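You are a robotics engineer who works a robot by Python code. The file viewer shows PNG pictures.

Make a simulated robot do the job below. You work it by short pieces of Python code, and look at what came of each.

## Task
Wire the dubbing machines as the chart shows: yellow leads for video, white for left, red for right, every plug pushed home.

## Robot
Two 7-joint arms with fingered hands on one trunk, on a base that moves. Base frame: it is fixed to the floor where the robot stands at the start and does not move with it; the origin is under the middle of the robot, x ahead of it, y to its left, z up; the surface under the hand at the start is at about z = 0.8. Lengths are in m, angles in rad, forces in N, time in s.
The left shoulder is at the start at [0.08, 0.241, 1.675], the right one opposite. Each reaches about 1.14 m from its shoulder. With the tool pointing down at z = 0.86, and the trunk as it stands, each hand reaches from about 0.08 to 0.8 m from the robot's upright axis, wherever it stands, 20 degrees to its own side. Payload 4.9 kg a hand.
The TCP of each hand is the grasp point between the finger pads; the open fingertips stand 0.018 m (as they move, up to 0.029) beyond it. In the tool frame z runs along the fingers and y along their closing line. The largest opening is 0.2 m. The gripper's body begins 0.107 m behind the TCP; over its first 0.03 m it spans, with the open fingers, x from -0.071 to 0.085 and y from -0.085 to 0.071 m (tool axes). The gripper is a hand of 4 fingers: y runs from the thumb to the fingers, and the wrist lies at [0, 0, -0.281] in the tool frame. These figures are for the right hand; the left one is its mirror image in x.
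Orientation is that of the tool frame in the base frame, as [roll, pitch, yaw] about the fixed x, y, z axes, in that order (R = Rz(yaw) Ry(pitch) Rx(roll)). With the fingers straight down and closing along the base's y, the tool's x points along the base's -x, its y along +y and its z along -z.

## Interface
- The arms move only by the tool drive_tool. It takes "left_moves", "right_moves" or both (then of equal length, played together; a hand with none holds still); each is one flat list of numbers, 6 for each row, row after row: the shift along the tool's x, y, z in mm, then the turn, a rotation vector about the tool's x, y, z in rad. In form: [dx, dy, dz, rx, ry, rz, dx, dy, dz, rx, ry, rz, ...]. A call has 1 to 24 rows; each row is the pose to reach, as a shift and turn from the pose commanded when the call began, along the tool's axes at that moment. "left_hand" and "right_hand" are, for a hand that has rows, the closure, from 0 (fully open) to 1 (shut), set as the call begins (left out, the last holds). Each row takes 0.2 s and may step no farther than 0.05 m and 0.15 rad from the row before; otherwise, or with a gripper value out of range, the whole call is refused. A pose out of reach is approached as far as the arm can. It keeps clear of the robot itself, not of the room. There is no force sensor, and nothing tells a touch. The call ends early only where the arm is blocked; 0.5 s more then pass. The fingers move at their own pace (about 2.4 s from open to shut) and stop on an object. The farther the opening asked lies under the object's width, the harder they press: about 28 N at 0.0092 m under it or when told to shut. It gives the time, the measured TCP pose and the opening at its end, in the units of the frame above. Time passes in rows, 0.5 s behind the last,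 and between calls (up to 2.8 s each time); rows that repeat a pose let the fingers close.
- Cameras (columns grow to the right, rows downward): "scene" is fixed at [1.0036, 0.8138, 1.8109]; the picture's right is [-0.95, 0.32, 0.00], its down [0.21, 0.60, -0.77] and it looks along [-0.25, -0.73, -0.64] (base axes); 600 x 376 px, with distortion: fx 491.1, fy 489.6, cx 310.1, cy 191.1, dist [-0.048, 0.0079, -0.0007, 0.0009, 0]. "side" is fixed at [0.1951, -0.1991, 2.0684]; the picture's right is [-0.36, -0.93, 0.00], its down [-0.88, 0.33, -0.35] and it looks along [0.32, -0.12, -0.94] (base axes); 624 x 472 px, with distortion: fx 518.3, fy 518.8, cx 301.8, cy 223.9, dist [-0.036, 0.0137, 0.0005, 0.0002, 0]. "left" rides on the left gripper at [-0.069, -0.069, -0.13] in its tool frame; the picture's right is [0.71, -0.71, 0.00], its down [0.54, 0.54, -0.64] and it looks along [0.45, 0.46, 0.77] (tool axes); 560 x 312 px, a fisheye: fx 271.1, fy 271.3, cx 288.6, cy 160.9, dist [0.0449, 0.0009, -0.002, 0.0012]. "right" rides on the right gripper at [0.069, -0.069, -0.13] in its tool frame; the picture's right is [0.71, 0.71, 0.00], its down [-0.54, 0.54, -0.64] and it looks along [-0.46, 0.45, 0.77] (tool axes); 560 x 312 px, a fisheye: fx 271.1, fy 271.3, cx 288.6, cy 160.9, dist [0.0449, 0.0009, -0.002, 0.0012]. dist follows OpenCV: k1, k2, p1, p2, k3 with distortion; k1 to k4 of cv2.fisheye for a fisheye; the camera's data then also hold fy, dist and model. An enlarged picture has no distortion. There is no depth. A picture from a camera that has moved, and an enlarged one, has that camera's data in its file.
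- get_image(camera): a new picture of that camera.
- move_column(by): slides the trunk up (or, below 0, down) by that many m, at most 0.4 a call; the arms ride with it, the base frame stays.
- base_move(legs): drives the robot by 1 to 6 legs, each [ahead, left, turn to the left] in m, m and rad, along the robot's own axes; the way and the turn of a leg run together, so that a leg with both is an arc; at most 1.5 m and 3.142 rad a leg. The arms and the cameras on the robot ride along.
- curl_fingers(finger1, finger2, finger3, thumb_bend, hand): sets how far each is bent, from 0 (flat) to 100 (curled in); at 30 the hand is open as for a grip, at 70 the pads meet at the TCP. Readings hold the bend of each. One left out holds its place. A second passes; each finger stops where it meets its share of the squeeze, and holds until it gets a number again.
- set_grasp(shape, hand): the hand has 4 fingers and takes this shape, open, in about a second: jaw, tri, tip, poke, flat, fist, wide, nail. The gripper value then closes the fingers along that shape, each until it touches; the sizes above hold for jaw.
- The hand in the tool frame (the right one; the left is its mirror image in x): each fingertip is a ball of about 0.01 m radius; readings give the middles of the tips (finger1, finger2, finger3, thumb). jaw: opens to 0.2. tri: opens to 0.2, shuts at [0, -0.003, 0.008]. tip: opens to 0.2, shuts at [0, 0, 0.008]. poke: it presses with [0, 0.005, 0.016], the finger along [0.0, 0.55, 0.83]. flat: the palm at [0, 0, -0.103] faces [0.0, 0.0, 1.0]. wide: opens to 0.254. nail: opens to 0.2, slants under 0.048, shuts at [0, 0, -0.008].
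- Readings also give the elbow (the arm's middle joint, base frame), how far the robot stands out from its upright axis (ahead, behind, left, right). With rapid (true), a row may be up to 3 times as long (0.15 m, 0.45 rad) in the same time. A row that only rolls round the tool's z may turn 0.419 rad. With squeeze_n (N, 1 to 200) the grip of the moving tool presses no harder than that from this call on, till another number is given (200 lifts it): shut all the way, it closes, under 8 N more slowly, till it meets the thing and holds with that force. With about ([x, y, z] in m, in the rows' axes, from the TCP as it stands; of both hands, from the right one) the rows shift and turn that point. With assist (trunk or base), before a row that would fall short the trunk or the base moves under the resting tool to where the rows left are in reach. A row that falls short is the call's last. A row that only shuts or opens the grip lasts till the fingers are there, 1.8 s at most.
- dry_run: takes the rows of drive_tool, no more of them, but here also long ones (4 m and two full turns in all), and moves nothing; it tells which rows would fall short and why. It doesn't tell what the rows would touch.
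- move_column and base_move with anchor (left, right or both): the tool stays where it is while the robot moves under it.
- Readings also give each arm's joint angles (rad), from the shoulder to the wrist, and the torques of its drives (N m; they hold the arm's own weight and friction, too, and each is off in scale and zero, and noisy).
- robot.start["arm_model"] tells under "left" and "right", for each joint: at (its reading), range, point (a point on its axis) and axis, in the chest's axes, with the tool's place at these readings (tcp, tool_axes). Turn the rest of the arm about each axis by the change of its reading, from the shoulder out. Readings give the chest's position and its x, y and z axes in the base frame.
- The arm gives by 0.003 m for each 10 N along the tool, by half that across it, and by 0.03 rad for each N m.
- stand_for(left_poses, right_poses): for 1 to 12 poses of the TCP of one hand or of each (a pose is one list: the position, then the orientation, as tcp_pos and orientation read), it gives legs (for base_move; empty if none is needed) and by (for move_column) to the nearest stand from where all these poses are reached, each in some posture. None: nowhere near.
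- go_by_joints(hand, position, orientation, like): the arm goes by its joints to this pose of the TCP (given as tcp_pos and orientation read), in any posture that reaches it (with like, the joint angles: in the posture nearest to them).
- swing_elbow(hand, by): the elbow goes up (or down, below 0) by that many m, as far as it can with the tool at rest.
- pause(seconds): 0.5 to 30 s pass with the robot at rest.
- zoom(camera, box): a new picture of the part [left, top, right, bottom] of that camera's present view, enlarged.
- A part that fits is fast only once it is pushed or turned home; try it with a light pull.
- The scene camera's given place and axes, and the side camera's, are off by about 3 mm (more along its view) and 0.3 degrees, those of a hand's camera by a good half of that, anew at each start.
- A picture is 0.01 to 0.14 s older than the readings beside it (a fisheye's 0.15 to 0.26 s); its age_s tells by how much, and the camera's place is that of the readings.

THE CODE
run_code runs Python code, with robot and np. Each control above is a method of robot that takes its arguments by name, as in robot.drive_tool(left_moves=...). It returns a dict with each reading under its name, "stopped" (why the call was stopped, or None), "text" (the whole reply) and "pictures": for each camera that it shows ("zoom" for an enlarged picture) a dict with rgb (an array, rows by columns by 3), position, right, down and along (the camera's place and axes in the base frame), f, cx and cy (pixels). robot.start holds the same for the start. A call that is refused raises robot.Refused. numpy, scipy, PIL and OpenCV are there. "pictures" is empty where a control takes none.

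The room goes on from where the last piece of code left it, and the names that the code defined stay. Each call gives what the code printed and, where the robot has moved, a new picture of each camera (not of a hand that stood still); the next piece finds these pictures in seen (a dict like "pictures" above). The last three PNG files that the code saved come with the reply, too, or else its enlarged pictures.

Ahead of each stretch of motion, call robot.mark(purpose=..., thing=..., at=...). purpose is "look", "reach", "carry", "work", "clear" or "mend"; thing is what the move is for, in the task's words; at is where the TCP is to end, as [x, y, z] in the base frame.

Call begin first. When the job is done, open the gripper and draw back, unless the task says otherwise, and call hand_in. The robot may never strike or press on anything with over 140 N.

Request:
begin()

```text
The code runs in /workdir/runs/start0.
clock: 0.0
left_tcp_pos: [0.5731, 0.3651, 1.104]
left_orientation: [-3.14, -0.003, -3.141]
left_width: 0.1998
left_shape: jaw
left_bend: [30.0, 30.0, 30.0, 30.0]
left_fingertips: [[-0.1099, -0.0003, 0.0076], [0.0007, 0.1104, 0.0081], [0.1101, -0.0002, 0.0076], [-0.0001, -0.1099, 0.0075]]
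left_joint angles: [-0.82, 0.888, 1.731, 1.859, -0.873, -1.63, 0.497]
left_joint torques: [-0.35, 20.36, -11.21, 7.32, 0.14, -0.03, -0.05]
left_elbow: [0.3429, 0.0166, 1.3852]
right_tcp_pos: [0.3935, -0.5085, 1.0819]
right_orientation: [3.14, -0.002, -3.141]
right_width: 0.1999
right_shape: jaw
right_bend: [30.0, 30.0, 30.0, 30.0]
right_fingertips: [[0.1088, -0.0005, 0.0083], [-0.0003, 0.1093, 0.0085], [-0.1091, 0.0005, 0.0072], [0.0005, -0.11, 0.008]]
right_joint angles: [0.518, -0.054, 0.187, 2.065, 0.012, -2.009, -2.271]
right_joint torques: [0.14, 12.29, 0.74, 11.46, -0.06, 0.13, 0.09]
right_elbow: [0.0903, -0.2566, 1.2264]
trunk travel left (down, up): [-0.693, 0.147]
robot x, y, heading: [-0.001, -0.0005, -0.003]
stands out: [0.694, 0.3, 0.486, 0.63]
chest position: [0.0052, -0.0006, 1.6752]
chest axes: [[1.0, 0.0, -0.0031], [0.0, 1.0, 0.001], [0.0031, -0.001, 1.0]]
at 0 s; pictures: scene, right, left, side
```

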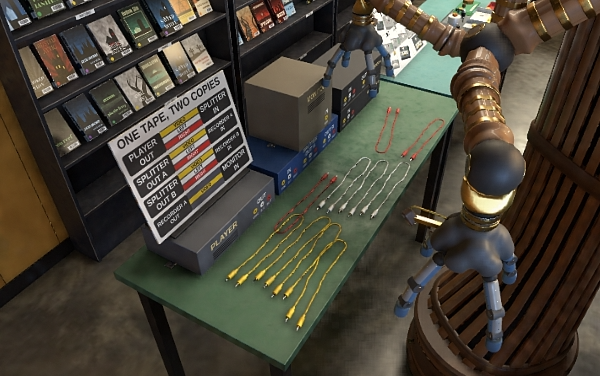

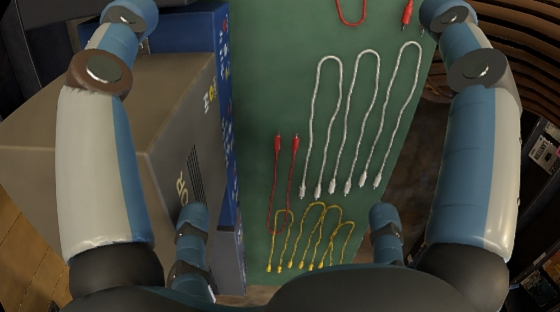

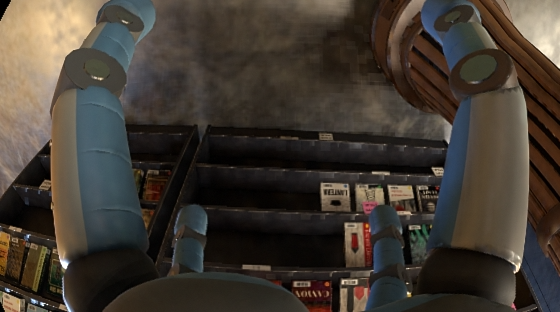

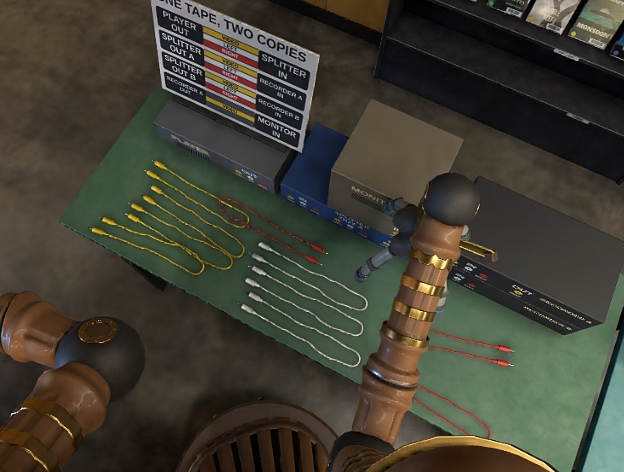

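```python
import numpy as np, json
from PIL import Image
print(robot.start.keys())
print(robot.start['arm_model'])
for k,v in robot.start['pictures'].items():
    print(k,{a:b for a,b in v.items() if a!='rgb'})
def Z(cam,box,name):
    r=robot.zoom(camera=cam,box=box)
    p=r['pictures']['zoom']
    Image.fromarray(p['rgb']).save(name)
    return p
z1=Z('scene',[100,60,280,250],'a.png')
z2=Z('side',[140,0,330,160],'b.png')
z3=Z('scene',[200,50,400,260],'c.png')
print({a:b for a,b in z1.items() if a!='rgb'}, z1['rgb'].shape)
```

```text
dict_keys(['stopped', 'text', 'clock', 'left_tcp_pos', 'left_orientation', 'left_width', 'left_shape', 'left_bend', 'left_fingertips', 'left_joint angles', 'left_joint torques', 'left_elbow', 'right_tcp_pos', 'right_orientation', 'right_width', 'right_shape', 'right_bend', 'right_fingertips', 'right_joint angles', 'right_joint torques', 'right_elbow', 'trunk travel left (down, up)', 'robot x, y, heading', 'stands out', 'chest position', 'chest axes', 'pictures', 'arm_model'])
{'left': {'at': [-0.8203, 0.88837, 1.73102, 1.85895, -0.87301, -1.63066, 0.49672], 'range': [[-1.8675, 1.8675], [-1.15192, 2.16421], [-2.56563, 2.56563], [0.03491, 2.56563], [-2.86234, 2.86234], [-2.00713, 2.00713], [-3.00197, 3.00197]], 'point': [[0.0744, 0.2428, 0.1104], [0.0747, 0.2427, 0.0001], [0.146, 0.1664, -0.0842], [0.3394, 0.0195, -0.286], [0.431, 0.1216, -0.3043], [0.5646, 0.3679, -0.2871], [0.565, 0.3678, -0.3571]], 'axis': [[-0.0031, 0.001, 1.0], [-0.7313, -0.682, -0.0016], [-0.5313, 0.5682, 0.6284], [0.5388, -0.3457, 0.7682], [-0.4759, -0.8774, -0.0611], [0.8789, -0.477, 0.0052], [-0.0052, 0.0013, 1.0]], 'slides': [False, False, False, False, False, False, False], 'tcp': [0.5661, 0.3675, -0.5678], 'tool_axes': [[-1.0, 0.0006, -0.0052], [0.0006, 1.0, -0.0013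], [0.0052, -0.0013, -1.0]]}, 'right': {'at': [0.51906, -0.05498, 0.18623, 2.06472, 0.01274, -2.00905, -2.2705], 'range': [[-1.8675, 1.8675], [-1.15192, 2.16421], [-2.56563, 2.56563], [0.03491, 2.56563], [-2.86234, 2.86234], [-2.00713, 2.00713], [-3.00197, 3.00197]], 'point': [[0.0744, -0.2391, 0.1109], [0.0747, -0.2392, 0.0006], [0.0688, -0.2357, -0.1334], [0.0863, -0.2543, -0.4481], [0.1908, -0.343, -0.4288], [0.3847, -0.5065, -0.3085], [0.385, -0.5066, -0.3785]], 'axis': [[0.0031, -0.001, -1.0], [-0.496, -0.8683, -0.0007], [-0.0445, 0.0262, -0.9987], [-0.648, -0.7616, 0.0089], [0.6906, -0.5825, 0.4287], [-0.6439, -0.7651, -0.0026], [0.0053, -0.0011, -1.0]], 'slides': [False, False, False, False, False, False, False], 'tcp': [0.3862, -0.5068, -0.5892], 'tool_axes': [[-1.0, -0.0001, -0.0053], [-0.0001, 1.0, -0.0011], [0.0053, -0.0011, -1.0]]}}
scene {'position': array([1.0036, 0.8138, 1.8109]), 'right': array([-0.9467,  0.3222,  0.    ]), 'down': array([ 0.2051,  0.6024, -0.7714]), 'along': array([-0.2486, -0.7302, -0.6364]), 'f': 491.1, 'cx': 310.1, 'cy': 191.1, 'fy': 489.6, 'dist': array([-0.048 ,  0.0079, -0.0007,  0.0009,  0.    ]), 'model': 'radial', 'age_s': 0.063}
right {'position': array([ 0.3247, -0.5781,  1.213 ]), 'right': array([-0.7074,  0.7068,  0.002 ]), 'down': array([0.5419, 0.5404, 0.6436]), 'along': array([ 0.4538,  0.4563, -0.7653]), 'f': 271.1, 'cx': 288.6, 'cy': 160.9, 'fy': 271.3, 'dist': array([ 0.0449,  0.0009, -0.002 ,  0.0012]), 'model': 'fisheye', 'age_s': 0.177}
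left {'position': array([0.6418, 0.2955, 1.2334]), 'right': array([-7.090e-01, -7.052e-01, -3.000e-04]), 'down': array([-0.5401,  0.5427,  0.6432]), 'along': array([-0.4534,  0.4563, -0.7657]), 'f': 271.1, 'cx': 288.6, 'cy': 160.9, 'fy': 271.3, 'dist': array([ 0.0449,  0.0009, -0.002 ,  0.0012]), 'model': 'fisheye', 'age_s': 0.241}
side {'position': array([ 0.1951, -0.1991,  2.0684]), 'right': array([-0.3566, -0.9342,  0.    ]), 'down': array([-0.8766,  0.3346, -0.3457]), 'along': array([ 0.323 , -0.1233, -0.9383]), 'f': 518.3, 'cx': 301.8, 'cy': 223.9, 'fy': 518.8, 'dist': array([-0.036 ,  0.0137,  0.0005,  0.0002,  0.    ]), 'model': 'radial', 'age_s': 0.066}
{'position': array([1.0036, 0.8138, 1.8109]), 'right': array([-0.9467,  0.3222,  0.    ]), 'down': array([ 0.2051,  0.6024, -0.7714]), 'along': array([-0.2486, -0.7302, -0.6364]), 'f': 958.8, 'cx': 537.0, 'cy': 259.8, 'age_s': 0.063} (377, 600, 3)
at 0 s; pictures: a.png, b.png, c.png
```

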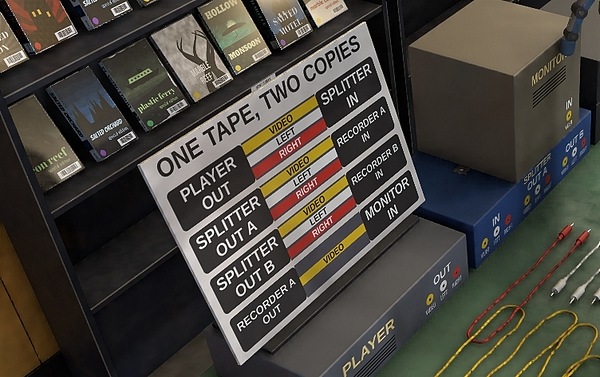

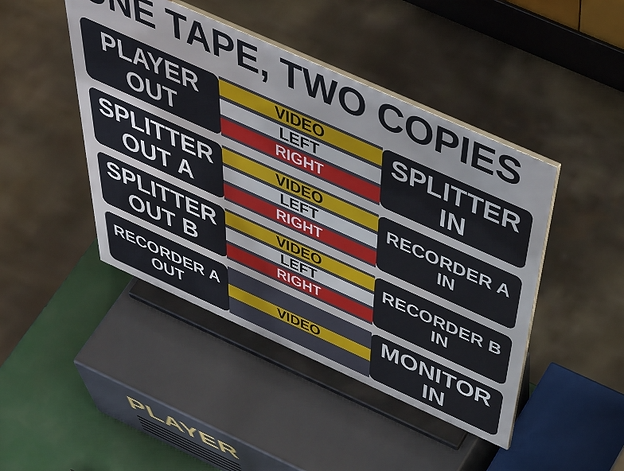

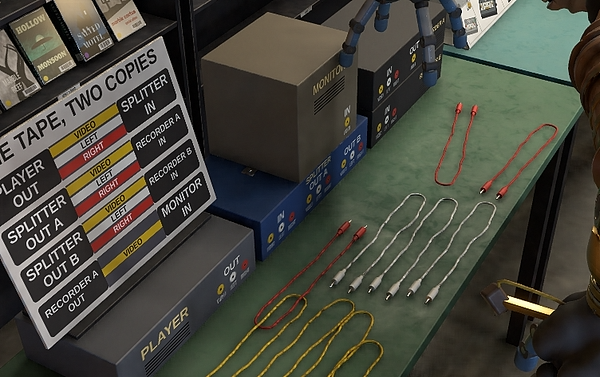

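```python
z=Z('scene',[240,130,340,230],'a.png')
z=Z('scene',[310,70,410,150],'b.png')
z=Z('side',[420,230,620,380],'c.png')
```

```text
at 0 s; pictures: a.png, b.png, c.png
```

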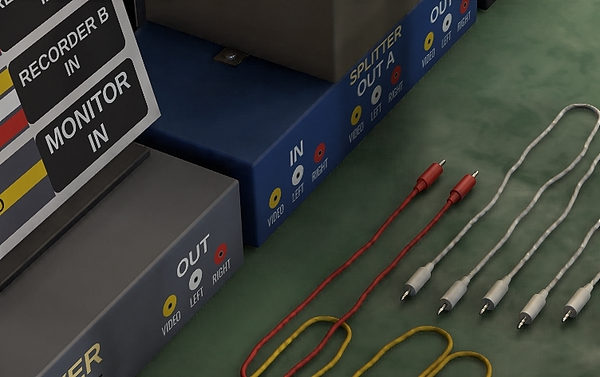

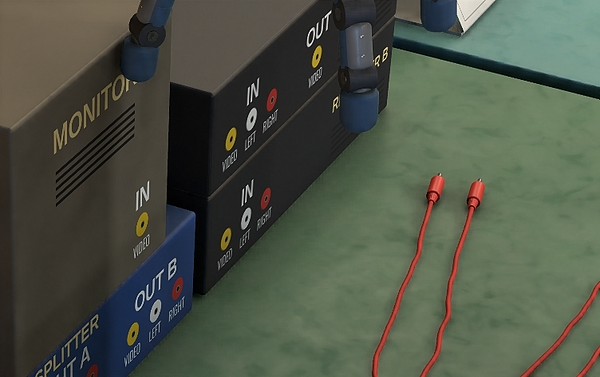

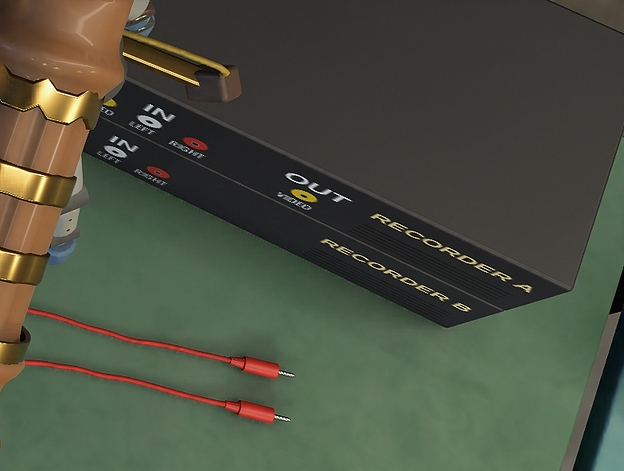

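```python
z=Z('side',[80,140,280,290],'a.png')
z=Z('side',[220,150,420,300],'b.png')
z=Z('side',[220,230,420,380],'c.png')
```

```text
at 0 s; pictures: a.png, b.png, c.png
```

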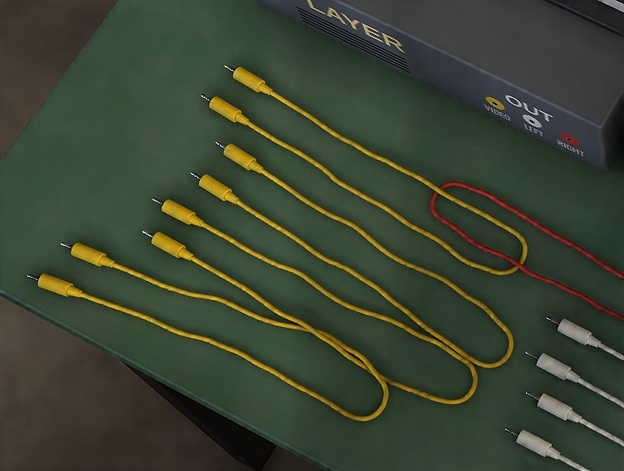

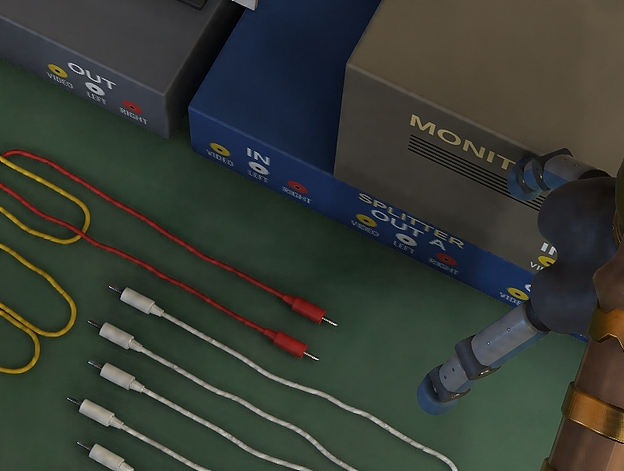

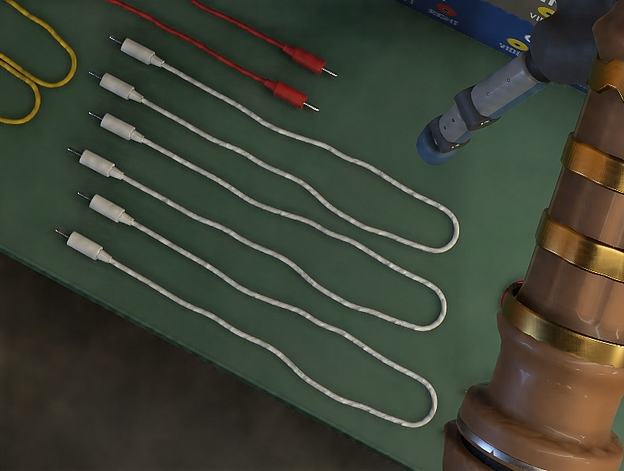

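```python
z=Z('right',[180,0,460,156],'a.png')
z=Z('right',[180,120,460,276],'b.png')
z=Z('right',[280,160,390,220],'c.png')
```

```text
at 0 s; pictures: a.png, b.png, c.png
```

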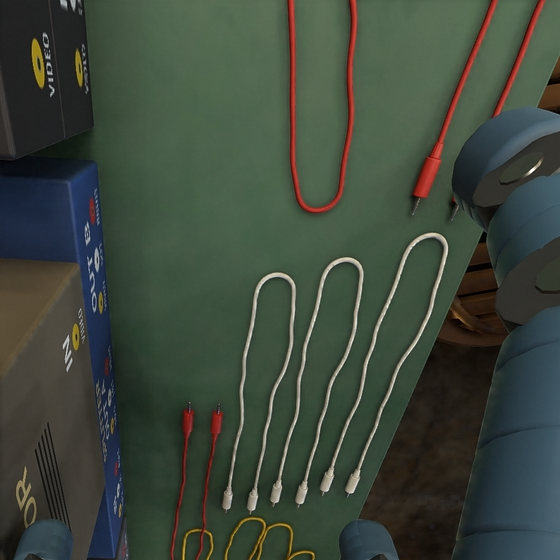

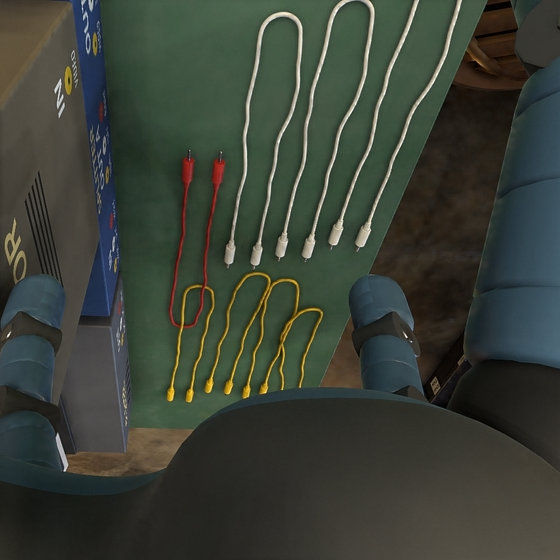

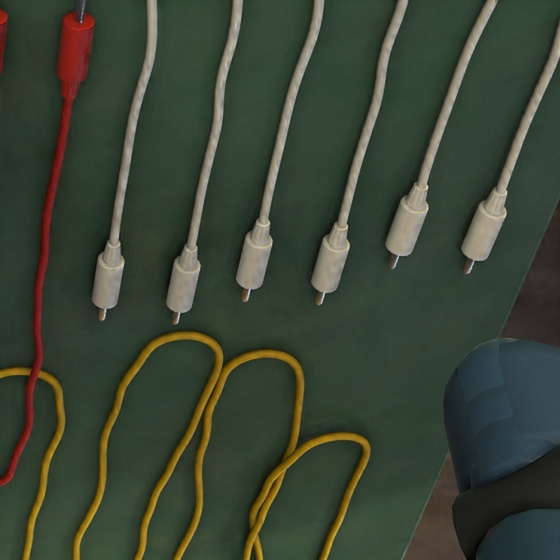

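```python
import cv2, pickle
from scipy.spatial.transform import Rotation as Rot
from scipy.optimize import least_squares
from PIL import ImageDraw
np.set_printoptions(precision=4,suppress=True,linewidth=160)
def axes(p): return np.array([p['right'],p['down'],p['along']],float)
def ortho(M):
    u,s,vt=np.linalg.svd(M); return u@vt
def ray(p,uv):
    u,v=uv
    fy=p.get('fy',p['f'])
    if 'dist' in p and p.get('model') is not None:
        K=np.array([[p['f'],0,p['cx']],[0,fy,p['cy']],[0,0,1.]])
        pts=np.array([[[u,v]]],float)
        if p['model']=='fisheye': x,y=cv2.fisheye.undistortPoints(pts,K,np.array(p['dist'],float))[0,0]
        else: x,y=cv2.undistortPoints(pts,K,np.array(p['dist'],float))[0,0]
    else: x,y=(u-p['cx'])/p['f'],(v-p['cy'])/fy
    d=ortho(axes(p)).T@np.array([x,y,1.]); return np.array(p['position'],float),d/np.linalg.norm(d)
def proj(p,P):
    P=np.atleast_2d(np.array(P,float)); c=(P-np.array(p['position']))@ortho(axes(p)).T
    fy=p.get('fy',p['f'])
    if 'dist' in p and p.get('model')=='fisheye':
        r=np.hypot(c[:,0],c[:,1]); th=np.arctan2(r,c[:,2]); k=p['dist']
        td=th*(1+k[0]*th**2+k[1]*th**4+k[2]*th**6+k[3]*th**8); s=td/np.maximum(r,1e-12)
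        x,y=c[:,0]*s,c[:,1]*s
    else:
        x,y=c[:,0]/c[:,2],c[:,1]/c[:,2]
        if 'dist' in p and p.get('model') is not None:
            k1,k2,p1,p2,k3=p['dist']; r2=x*x+y*y; s=1+k1*r2+k2*r2**2+k3*r2**3
            x,y=x*s+2*p1*x*y+p2*(r2+2*x*x),y*s+p1*(r2+2*y*y)+2*p2*x*y
    return np.stack([p['f']*x+p['cx'],fy*y+p['cy']],1)
def tri(obs):
    A=np.zeros((3,3));b=np.zeros(3);R=[]
    for p,uv in obs:
        o,d=ray(p,uv);M=np.eye(3)-np.outer(d,d);A+=M;b+=M@o;R.append((o,M))
    X=np.linalg.solve(A,b); return X,[round(float(np.linalg.norm(M@(X-o)))*1000,2) for o,M in R]
def onplane(p,uv,z=None,P0=None,n=None):
    o,d=ray(p,uv)
    if z is not None: P0=np.array([0,0,z]);n=np.array([0,0,1.])
    return o+d*((P0-o)@n)/(d@n)
z=Z('scene',[370,190,540,370],'a.png')
z=Z('scene',[400,200,530,360],'b.png')
z=Z('scene',[310,10,410,110],'c.png')
```

```text
at 0 s; pictures: a.png, b.png, c.png
```

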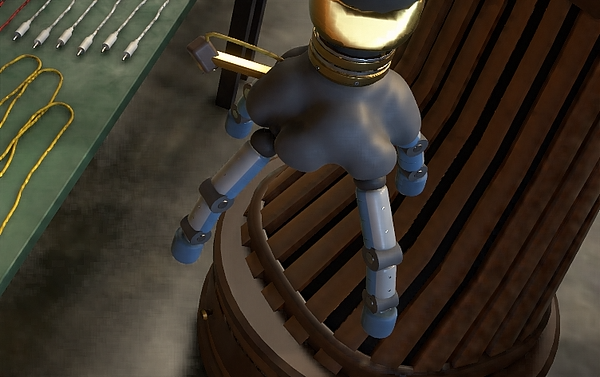

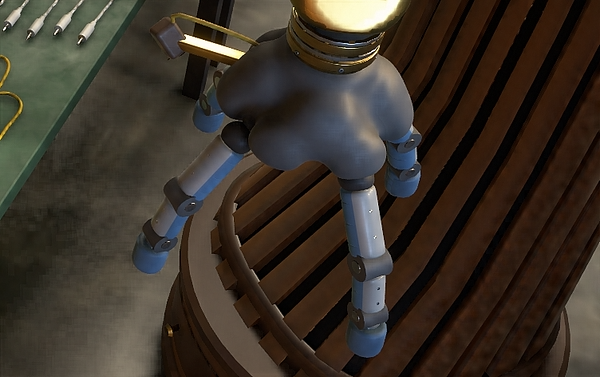

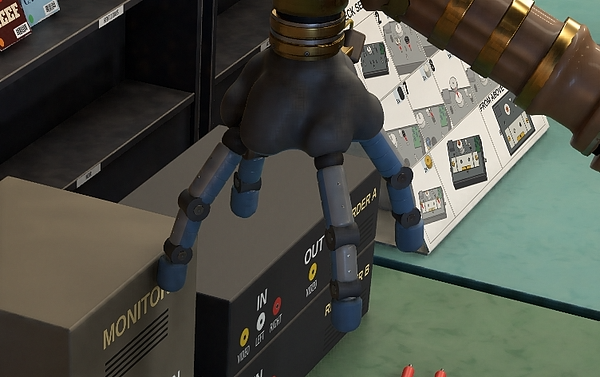

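```python
s1=Z('scene',[240,150,340,213],'a.png')
s2=Z('scene',[240,170,340,233],'a.png')
s3=Z('scene',[290,90,390,153],'b.png')
s4=Z('scene',[270,120,370,183],'c.png')
```

```text
at 0 s; pictures: a.png, b.png, c.png
```

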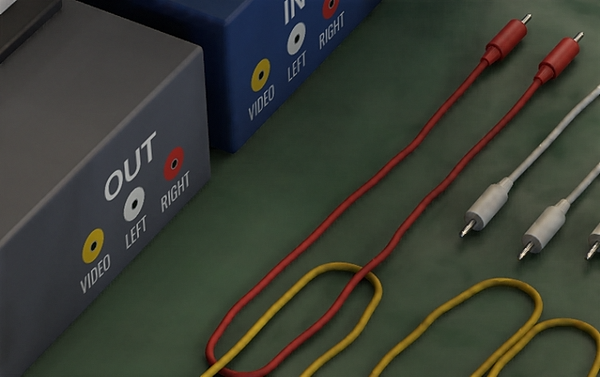

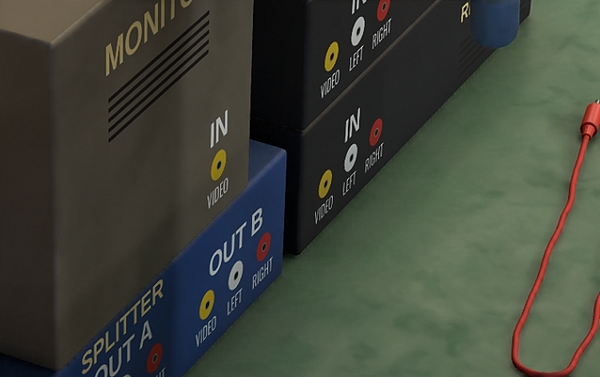

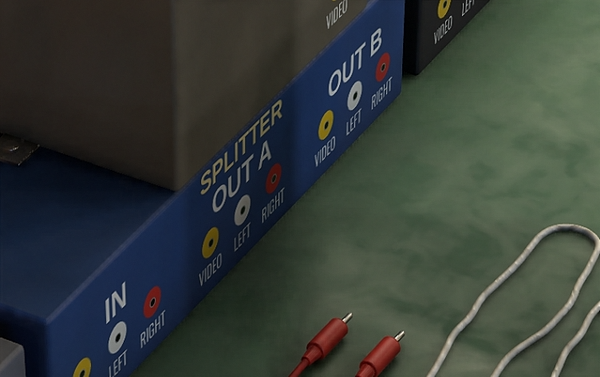

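```python
d1=Z('side',[225,150,329,228],'a.png')
d2=Z('side',[310,190,414,268],'b.png')
d3=Z('side',[440,240,544,318],'c.png')
```

```text
at 0 s; pictures: a.png, b.png, c.png
```

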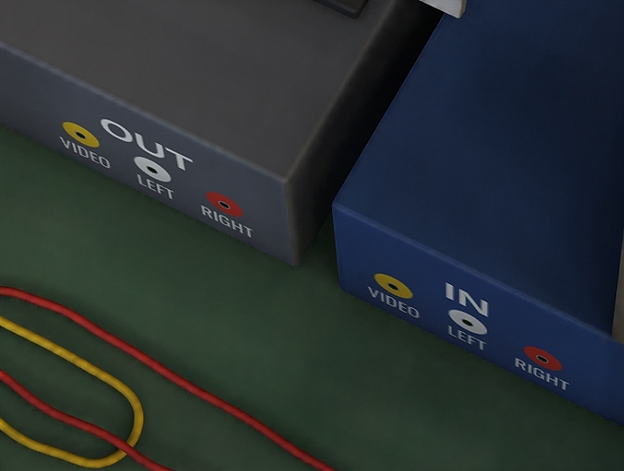

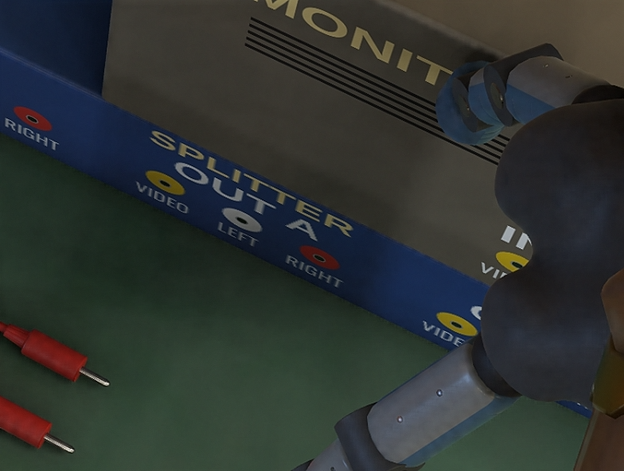

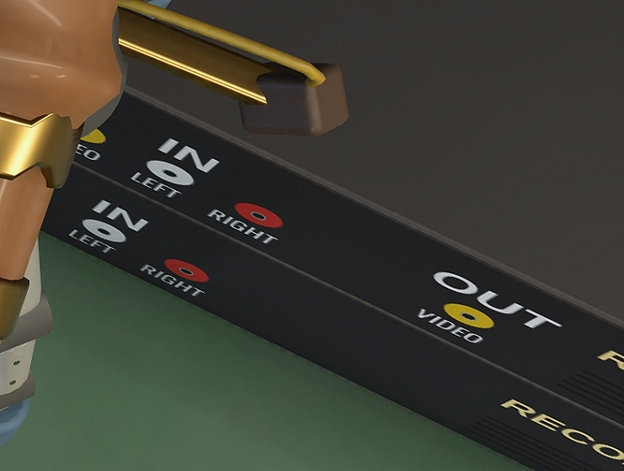

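```python
s5=robot.zoom(camera='scene',box=[320,70,420,133])['pictures']['zoom']; Image.fromarray(s5['rgb']).save('a.png')
pairs={
'P_V':[(s2,(93,246)),(d1,(80,135))],
'P_L':[(s2,(134,204)),(d1,(152,170))],
'P_R':[(s2,(174,164)),(d1,(225,205))],
'SI_V':[(s2,(261,75)),(d1,(393,287))],
'SI_L':[(s2,(297,39)),(d1,(468,322))],
'SI_R':[(s4,(152,303)),(d1,(543,359))],
'SA_V':[(s4,(210,243)),(d2,(165,183))],
'SA_L':[(s4,(242,210)),(d2,(242,221))],
'SA_R':[(s4,(273,178)),(d2,(319,258))],
'SB_V':[(s4,(326,125)),(d2,(456,324))],
'M_V':[(s3,(219,165)),(d2,(516,263))],
'RA_L':[(s3,(358,31)),(d3,(170,173))],
'RA_R':[(s3,(384,7)),(d3,(259,216))],
'RB_L':[(s3,(350,158)),(d3,(104,231))],
'RB_R':[(s3,(376,132)),(d3,(186,271))],
'redtip1':[(s4,(350,315)),(d2,(108,383))],
'redtip2':[(s4,(402,333)),(d2,(73,450))],
}
S0={}
for k,o in pairs.items():
    X,e=tri(o);S0[k]=X;print(k,X,e)
```

```text
P_V [ 0.8095 -0.2563  0.8466] [0.39, 0.39]
P_L [ 0.7824 -0.2802  0.8467] [0.46, 0.46]
P_R [ 0.7553 -0.3041  0.8465] [0.3, 0.3]
SI_V [ 0.693  -0.3583  0.8477] [0.37, 0.37]
SI_L [ 0.6661 -0.3823  0.8477] [0.0, 0.0]
SI_R [ 0.6393 -0.4061  0.8474] [0.25, 0.25]
SA_V [ 0.5924 -0.4471  0.8486] [0.3, 0.3]
SA_L [ 0.5652 -0.4707  0.849 ] [0.49, 0.49]
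SA_R [ 0.5385 -0.4941  0.8498] [0.44, 0.44]
SB_V [ 0.4913 -0.5351  0.8505] [0.1, 0.1]
M_V [ 0.4836 -0.5418  0.9402] [0.18, 0.18]
RA_L [ 0.3489 -0.6598  0.9419] [0.09, 0.09]
RA_R [ 0.3218 -0.6834  0.9418] [0.03, 0.03]
RB_L [ 0.349  -0.6603  0.8518] [0.2, 0.2]
RB_R [ 0.3219 -0.6832  0.853 ] [0.02, 0.02]
redtip1 [ 0.5272 -0.3966  0.8187] [0.06, 0.06]
redtip2 [ 0.5055 -0.3721  0.8184] [0.01, 0.01]
at 0 s; pictures: a.png
```

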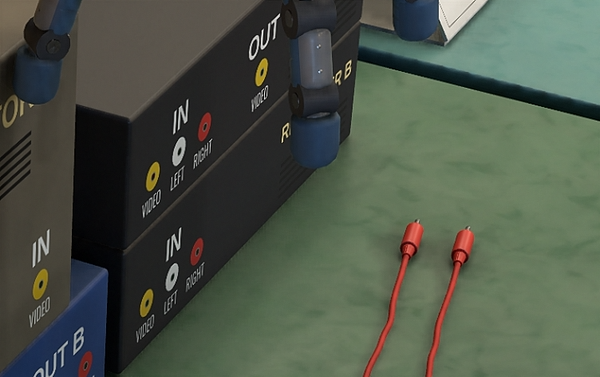

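```python
ks=[k for k in S0 if 'tip' not in k]
A=np.array([S0[k] for k in ks]); c=A.mean(0); _,_,vt=np.linalg.svd(A[:,:2]-c[:2]); U=np.array([*vt[0],0]); 
if U[0]>0:U=-U
ZZ=np.array([0,0,1.]); W=np.cross(ZZ,U); print(U,W,np.degrees(np.arctan2(W[1],W[0])))
O=np.array([*S0['P_V'][:2],0.])
RT=np.array([U,W,ZZ]).T
def toT(P): return (np.array(P)-O)@RT
def frT(Q): return np.array(Q)@RT.T+O
for k in S0: print(k,toT(S0[k]))
print('robot',toT([0,0,0]),'R',toT(robot.start['right_tcp_pos']),'L',toT(robot.start['left_tcp_pos']))
def mosaic(cam,boxes):
    return [robot.zoom(camera=cam,box=b)['pictures']['zoom'] for b in boxes]
def topview(pics,ur,wr,z,res=0.001,grid=0.05):
    us=np.arange(ur[0],ur[1],res); ws=np.arange(wr[1],wr[0],-res)
    UU,WW=np.meshgrid(us,ws); P=frT(np.stack([UU,WW,np.full_like(UU,z)],-1).reshape(-1,3))
    out=np.zeros((len(ws),len(us),3),np.uint8)
    for p in pics:
        uv=proj(p,P).reshape(len(ws),len(us),2).astype(np.float32)
        h,w=p['rgb'].shape[:2]
        front=(((P-np.array(p['position']))@np.array(p['along']))>0).reshape(len(ws),len(us))
        m=(uv[...,0]>=0)&(uv[...,0]<=w-1)&(uv[...,1]>=0)&(uv[...,1]<=h-1)&front
        im=cv2.remap(np.ascontiguousarray(p['rgb']),uv[...,0],uv[...,1],cv2.INTER_LINEAR); out[m]=im[m]
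    I=Image.fromarray(out); D=ImageDraw.Draw(I)
    if grid:
        for u in np.arange(np.ceil(ur[0]/grid)*grid,ur[1],grid):
            x=(u-ur[0])/res; D.line([x,0,x,6],fill='white'); D.text((x+2,6),'%.2f'%u,fill='white')
            for w in np.arange(np.ceil(wr[0]/grid)*grid,wr[1],grid):
                y=(wr[1]-w)/res; D.line([x-2,y,x+2,y],fill='cyan');D.line([x,y-2,x,y+2],fill='cyan')
        for w in np.arange(np.ceil(wr[0]/grid)*grid,wr[1],grid):
            y=(wr[1]-w)/res; D.text((2,y-5),'%.2f'%w,fill='white')
    return I
side0=mosaic('side',[[x,y,x+208,y+157] for x in (0,208,416) for y in (0,157,314)])
scene0=mosaic('scene',[[x,y,x+200,y+125] for x in (90,280) for y in (0,125,250)])
topview(side0,(-0.35,1.15),(-0.45,0.3),0.815,res=0.0012).save('a.png')
topview(scene0,(-0.35,1.15),(-0.45,0.3),0.815,res=0.0012).save('b.png')
```

```text
[-0.7524 -0.6588  0.    ] [ 0.6588 -0.7524  0.    ] -48.7946856813659
P_V [0.     0.     0.8466]
P_L [0.0361 0.0001 0.8467]
P_R [0.0723 0.0003 0.8465]
SI_V [0.1548 0.0001 0.8477]
SI_L [0.1908 0.0004 0.8477]
SI_R [0.2267 0.0006 0.8474]
SA_V [0.289  0.0005 0.8486]
SA_L [0.325  0.0004 0.849 ]
SA_R [0.3605 0.0004 0.8498]
SB_V [0.423  0.0002 0.8505]
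M_V [0.4333 0.0001 0.9402]
RA_L [0.6123 0.0001 0.9419]
RA_R [0.6483 0.0001 0.9418]
RB_L [0.6126 0.0006 0.8518]
RB_R [0.648 0.    0.853]
redtip1 [ 0.3047 -0.0804  0.8187]
redtip2 [ 0.305  -0.1131  0.8184]
robot [ 0.4402 -0.7261  0.    ] R [ 0.4791 -0.0843  1.0819] L [-0.2315 -0.6232  1.104 ]
at 0 s; pictures: a.png, b.png
```

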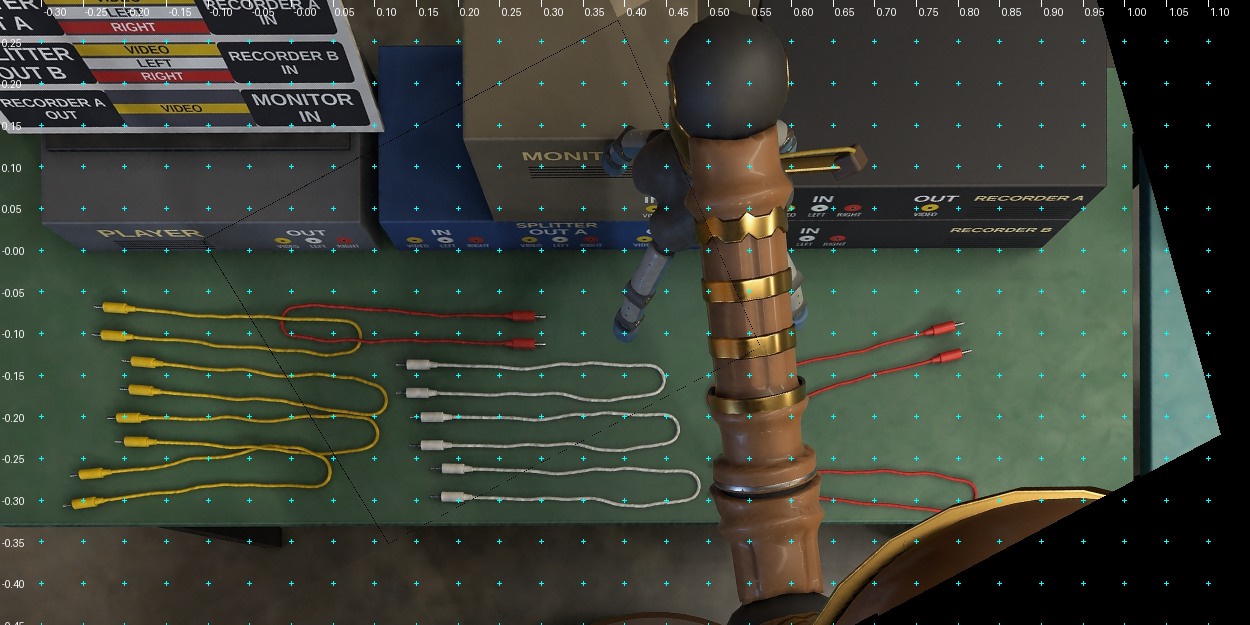

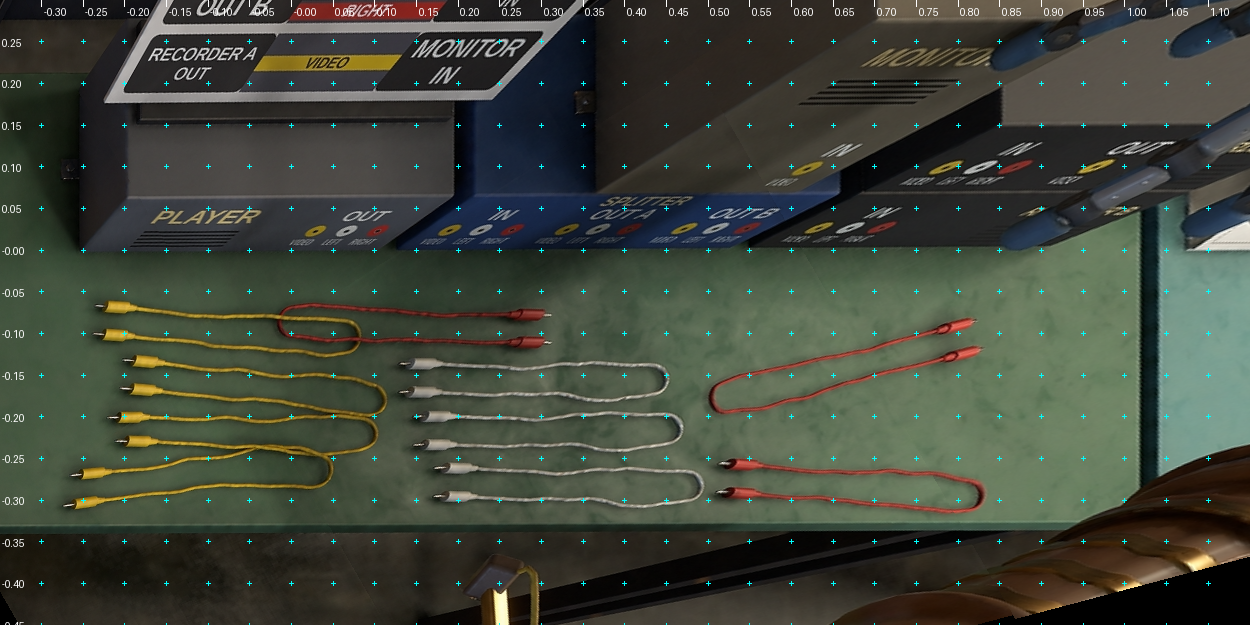

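```python
AM=robot.start['arm_model']
def fk(hand,q,full=False):
    m=AM[hand]; R=np.eye(3); t=np.zeros(3); pts=[];axs=[]
    for i in range(7):
        a=np.array(m['axis'][i]);a=a/np.linalg.norm(a);p=np.array(m['point'][i])
        pts.append(R@p+t);axs.append(R@a)
        Ri=Rot.from_rotvec(a*(q[i]-m['at'][i])).as_matrix(); ti=p-Ri@p
        t=R@ti+t; R=R@Ri
    P=R@np.array(m['tcp'])+t; Rt=R@ortho(np.array(m['tool_axes']).T)
    return (P,Rt,np.array(pts),np.array(axs)) if full else (P,Rt)
st=robot.start
def chest(r): return np.array(r['chest position']),ortho(np.array(r['chest axes']).T)
def pose(r,hand='right'): return np.array(r[hand+'_tcp_pos']),Rot.from_euler('xyz',r[hand+'_orientation']).as_matrix()
cp,cR=chest(st)
P,R=fk('right',st['right_joint angles']);print(cR@P+cp,pose(st)[0]);print(cR@R,pose(st)[1])
# box corners
mz=Z('scene',[240,50,340,113],'a.png'); mz2=Z('side',[310,140,414,218],'b.png')
pz=Z('side',[228,238,332,316],'c.png')
```

```text
[ 0.3901 -0.5072  1.0848] [ 0.3935 -0.5085  1.0819]
[[-1.     -0.0006  0.0029]
 [-0.0006  1.     -0.0013]
 [-0.0029 -0.0013 -1.    ]] [[-1.     -0.0006 -0.002 ]
 [-0.0006  1.      0.0016]
 [ 0.002   0.0016 -1.    ]]
at 0 s; pictures: a.png, b.png, c.png
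```

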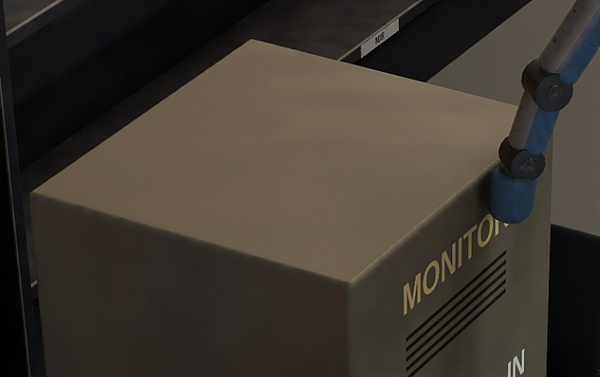

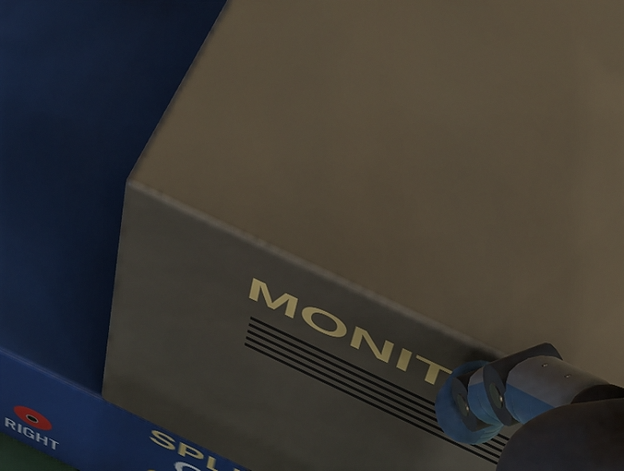

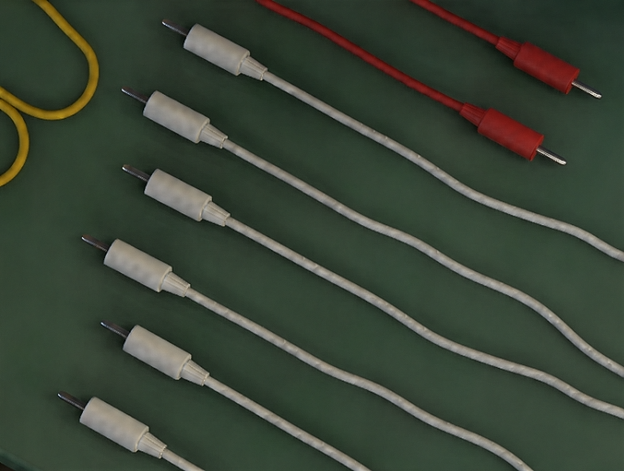

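```python
X,e=tri([(mz,(349,283)),(mz2,(128,180))]);print('monitor top-left-front',toT(X),e)
X,e=tri([(mz,(510,203)),(mz2,(466,413))]);print('fingertip',toT(X),e)
P,R=pose(st); print('by reading',[toT(P+R@np.array(t)) for t in st['right_fingertips']])
X,e=tri([(s2,(209,177)),(d1,(298,264))]);print('player bottom right',toT(X),e)
X,e=tri([(s2,(201,47)),(d1,(287,180))]);print('player top right',toT(X),e)
I=topview([pz],(0.11,0.25),(-0.22,-0.12),0.818,res=0.000125,grid=0.01);I.save('a.png')
```

```text
monitor top-left-front [0.2558 0.0021 1.1011] [0.47, 0.47]
fingertip [ 0.3946 -0.0153  1.0875] [1.38, 1.38]
by reading [array([ 0.5613, -0.1555,  1.0738]), array([ 0.4069, -0.1664,  1.0736]), array([ 0.3966, -0.0128,  1.0745]), array([ 0.5519, -0.0018,  1.0737])]
player bottom right [0.105  0.0026 0.8128] [0.0, 0.0]
player top right [0.1048 0.0025 0.8996] [0.02, 0.02]
at 0 s; pictures: a.png
```

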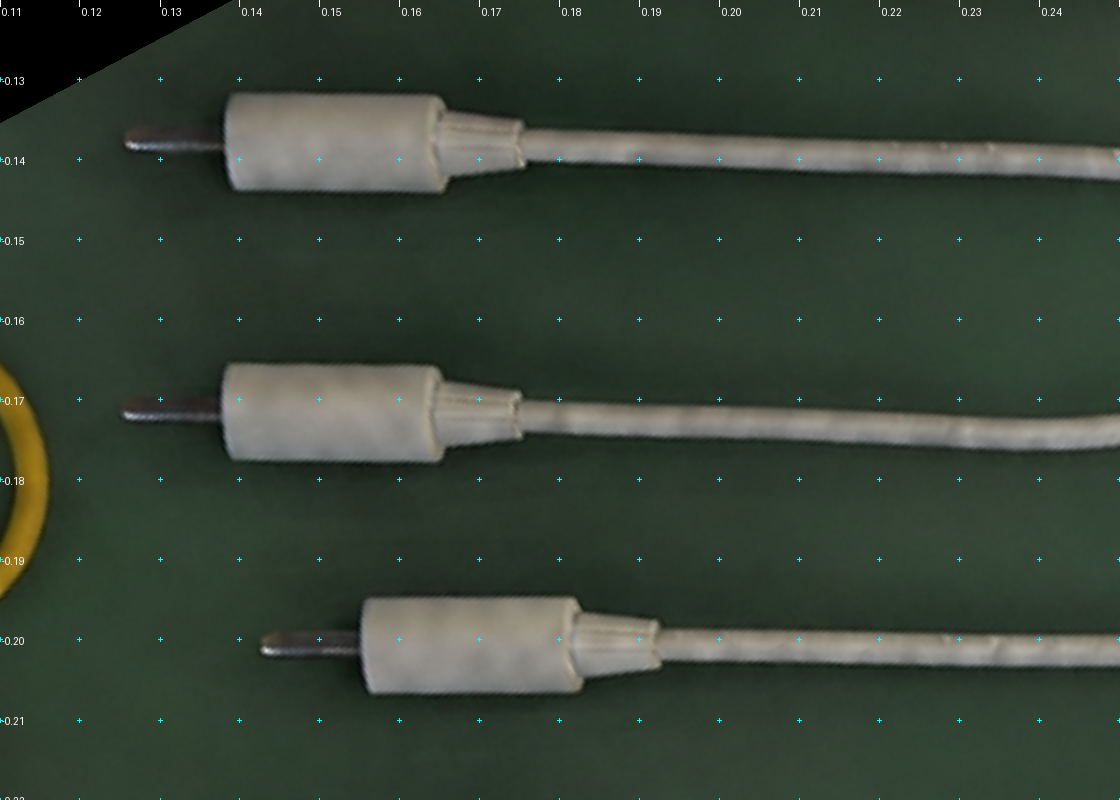

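```python
right0=mosaic('right',[[x,y,x+140,y+78] for x in (200,320) for y in (0,70,140,210)])
robot.mark(purpose='reach',thing='red lead plug',at=list(st['right_tcp_pos']))
r=robot.curl_fingers(finger1=100,finger3=100,finger2=55,thumb_bend=55,hand='right')
print(r['text'])
z=Z('scene',[310,10,410,110],'a.png')
```

```text
clock: 2.0
left_tcp_pos: [0.5729, 0.3648, 1.1043]
left_orientation: [-3.141, -0.003, -3.141]
left_width: 0.1998
left_shape: jaw
left_bend: [30.0, 30.0, 30.0, 30.0]
left_fingertips: [[-0.1099, -0.0003, 0.0076], [0.0007, 0.1104, 0.0081], [0.1101, -0.0002, 0.0076], [-0.0001, -0.1099, 0.0075]]
left_joint angles: [-0.822, 0.888, 1.731, 1.859, -0.874, -1.63, 0.497]
left_joint torques: [-0.49, 20.36, -11.82, 7.75, 0.12, -0.11, -0.03]
left_elbow: [0.3418, 0.0173, 1.387]
right_tcp_pos: [0.3917, -0.5075, 1.0833]
right_orientation: [3.14, -0.002, -3.141]
right_width: 0.0363
right_shape: fingers
right_bend: [68.0, 54.0, 68.0, 55.0]
right_fingertips: [[0.0211, 0.0005, 0.0037], [0.0, 0.0482, 0.0083], [-0.0205, -0.0001, 0.0027], [-0.0002, -0.0469, 0.0079]]
right_joint angles: [0.518, -0.058, 0.185, 2.07, 0.014, -2.012, -2.269]
right_joint torques: [0.31, 12.01, 0.95, 11.36, -0.03, 0.13, 0.02]
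right_elbow: [0.0875, -0.2543, 1.2266]
trunk travel left (down, up): [-0.693, 0.147]
robot x, y, heading: [-0.001, -0.0005, -0.003]
stands out: [0.694, 0.3, 0.486, 0.604]
chest position: [0.0051, -0.0005, 1.6752]
chest axes: [[1.0, 0.0, -0.0031], [0.0, 1.0, 0.001], [0.0031, -0.001, 1.0]]
at 2 s; pictures: scene, right, side, a.png
```

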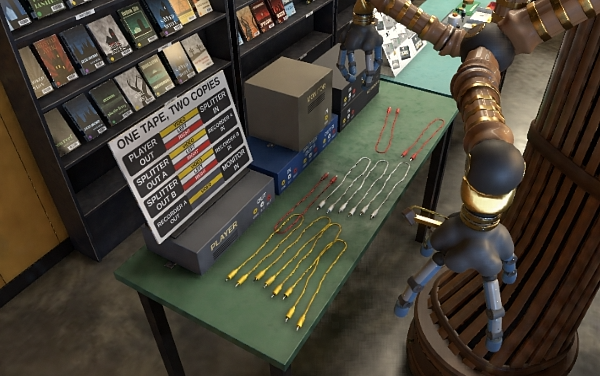

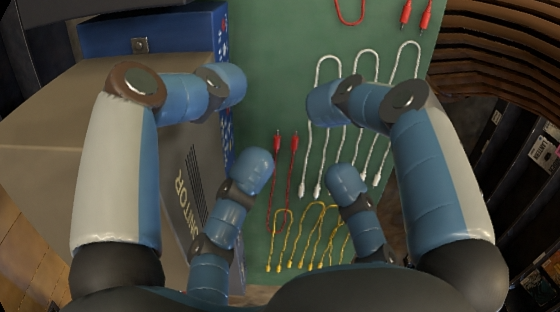

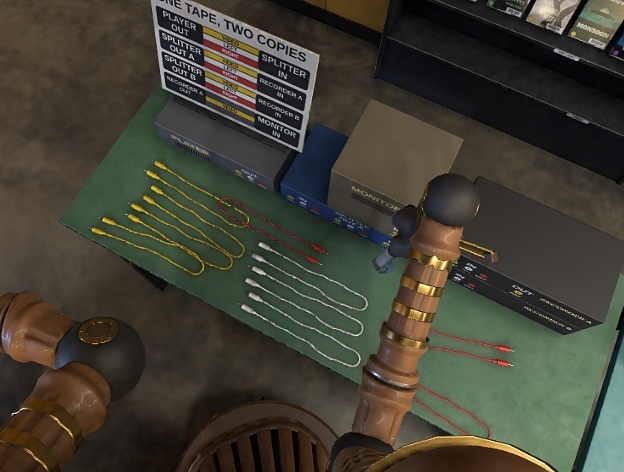

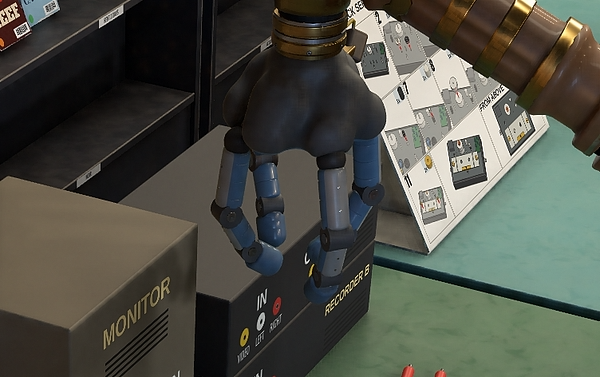

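```python
r=robot.get_image(camera='right'); print(r['text']); print(r.keys())
Image.fromarray(r['pictures']['right']['rgb']).save('b.png')
z=Z('scene',[330,35,400,95],'a.png')
```

```text
taken
dict_keys(['stopped', 'text', 'taken', 'pictures'])
at 2 s; pictures: b.png, a.png
```

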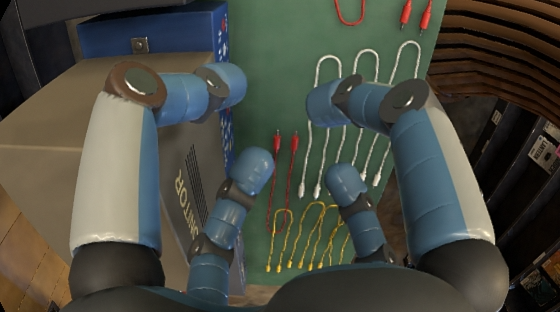

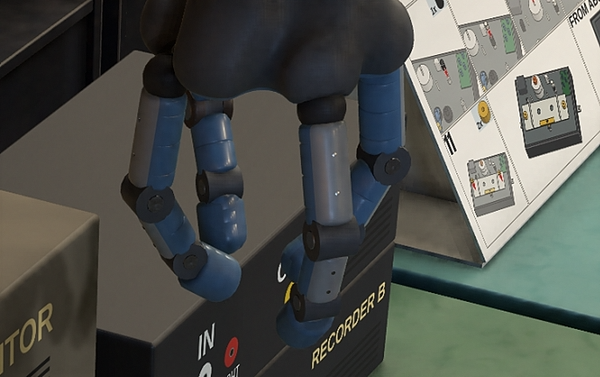

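```python
r=robot.pause(seconds=1.0)
for k in ('clock','right_tcp_pos','right_orientation','right_width','right_bend','right_fingertips'): print(k,r[k])
z=Z('scene',[330,35,400,95],'a.png')
```

```text
clock 3.0
right_tcp_pos [0.3914, -0.509, 1.0831]
right_orientation [3.14, -0.002, -3.141]
right_width 0.0344
right_bend [75.0, 55.0, 75.0, 55.0]
right_fingertips [[0.0077, -0.0001, -0.0064], [0.0, 0.0482, 0.0083], [-0.007, 0.0004, -0.006], [-0.0002, -0.0469, 0.0079]]
at 3 s; pictures: scene, side, a.png
```

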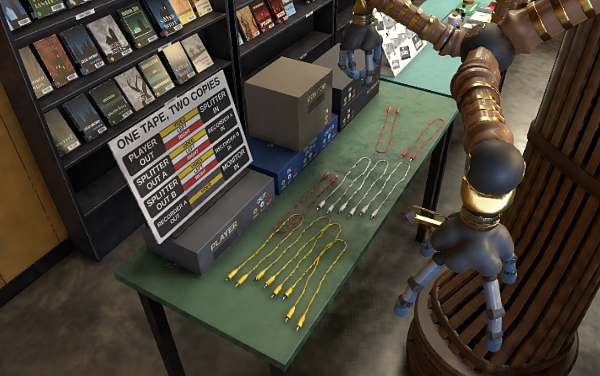

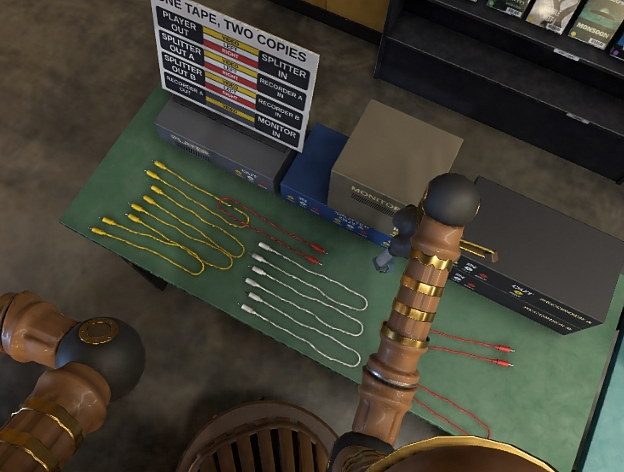

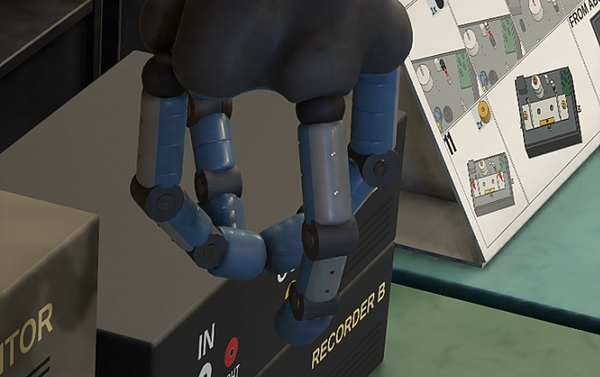

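```python
zf=z
P,R=pose(r)
# offset of fixed cameras: compare later. work in tool frame, planes y=+0.011 (disc faces) and y=0
def intool(p,uv,P,R,y=0.,off=np.zeros(3)):
    X=onplane(p,uv,P0=P+off+R[:,1]*y,n=R[:,1]); return R.T@(X-P-off)
for nm,uv,y in [('base',(160,72),0),('pip',(163,204),0.012),('dip',(210,252),0.011),('tip',(245,254),0),('pip1',(381,166),0.012)]:
    print(nm,intool(zf,uv,P,R,y))
print(proj(zf,[P+R@np.array(t) for t in r['right_fingertips']]))
h=robot.get_image(camera='right')['pictures']['right']; Image.fromarray(h['rgb']).resize((1120,624),Image.LANCZOS).save('b.png')
hz=Z('right',[150,30,430,186],'a.png')
print(proj(hz,[P+R@np.array(t) for t in r['right_fingertips']]))
print(R.T@(h['position']-P), axes(h)@R)
```

```text
base [-0.0574 -0.     -0.1208]
pip [-0.0579  0.012  -0.0568]
dip [-0.0303  0.011  -0.0258]
tip [-0.0057  0.     -0.0157]
pip1 [ 0.0617  0.012  -0.0591]
[[267.6576 266.5233]
 [289.5261 335.9788]
 [241.8899 271.8779]
 [217.5295 255.597 ]]
[[291.2426 360.8561]
 [358.4728 416.896 ]
 [261.4541 385.1769]
 [168.9269 263.5586]]
[ 0.0687 -0.0684 -0.1286] [[ 0.7073  0.7069 -0.0018]
 [-0.5416  0.5402 -0.644 ]
 [-0.4543  0.4565  0.7649]]
at 3 s; pictures: b.png, a.png
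```

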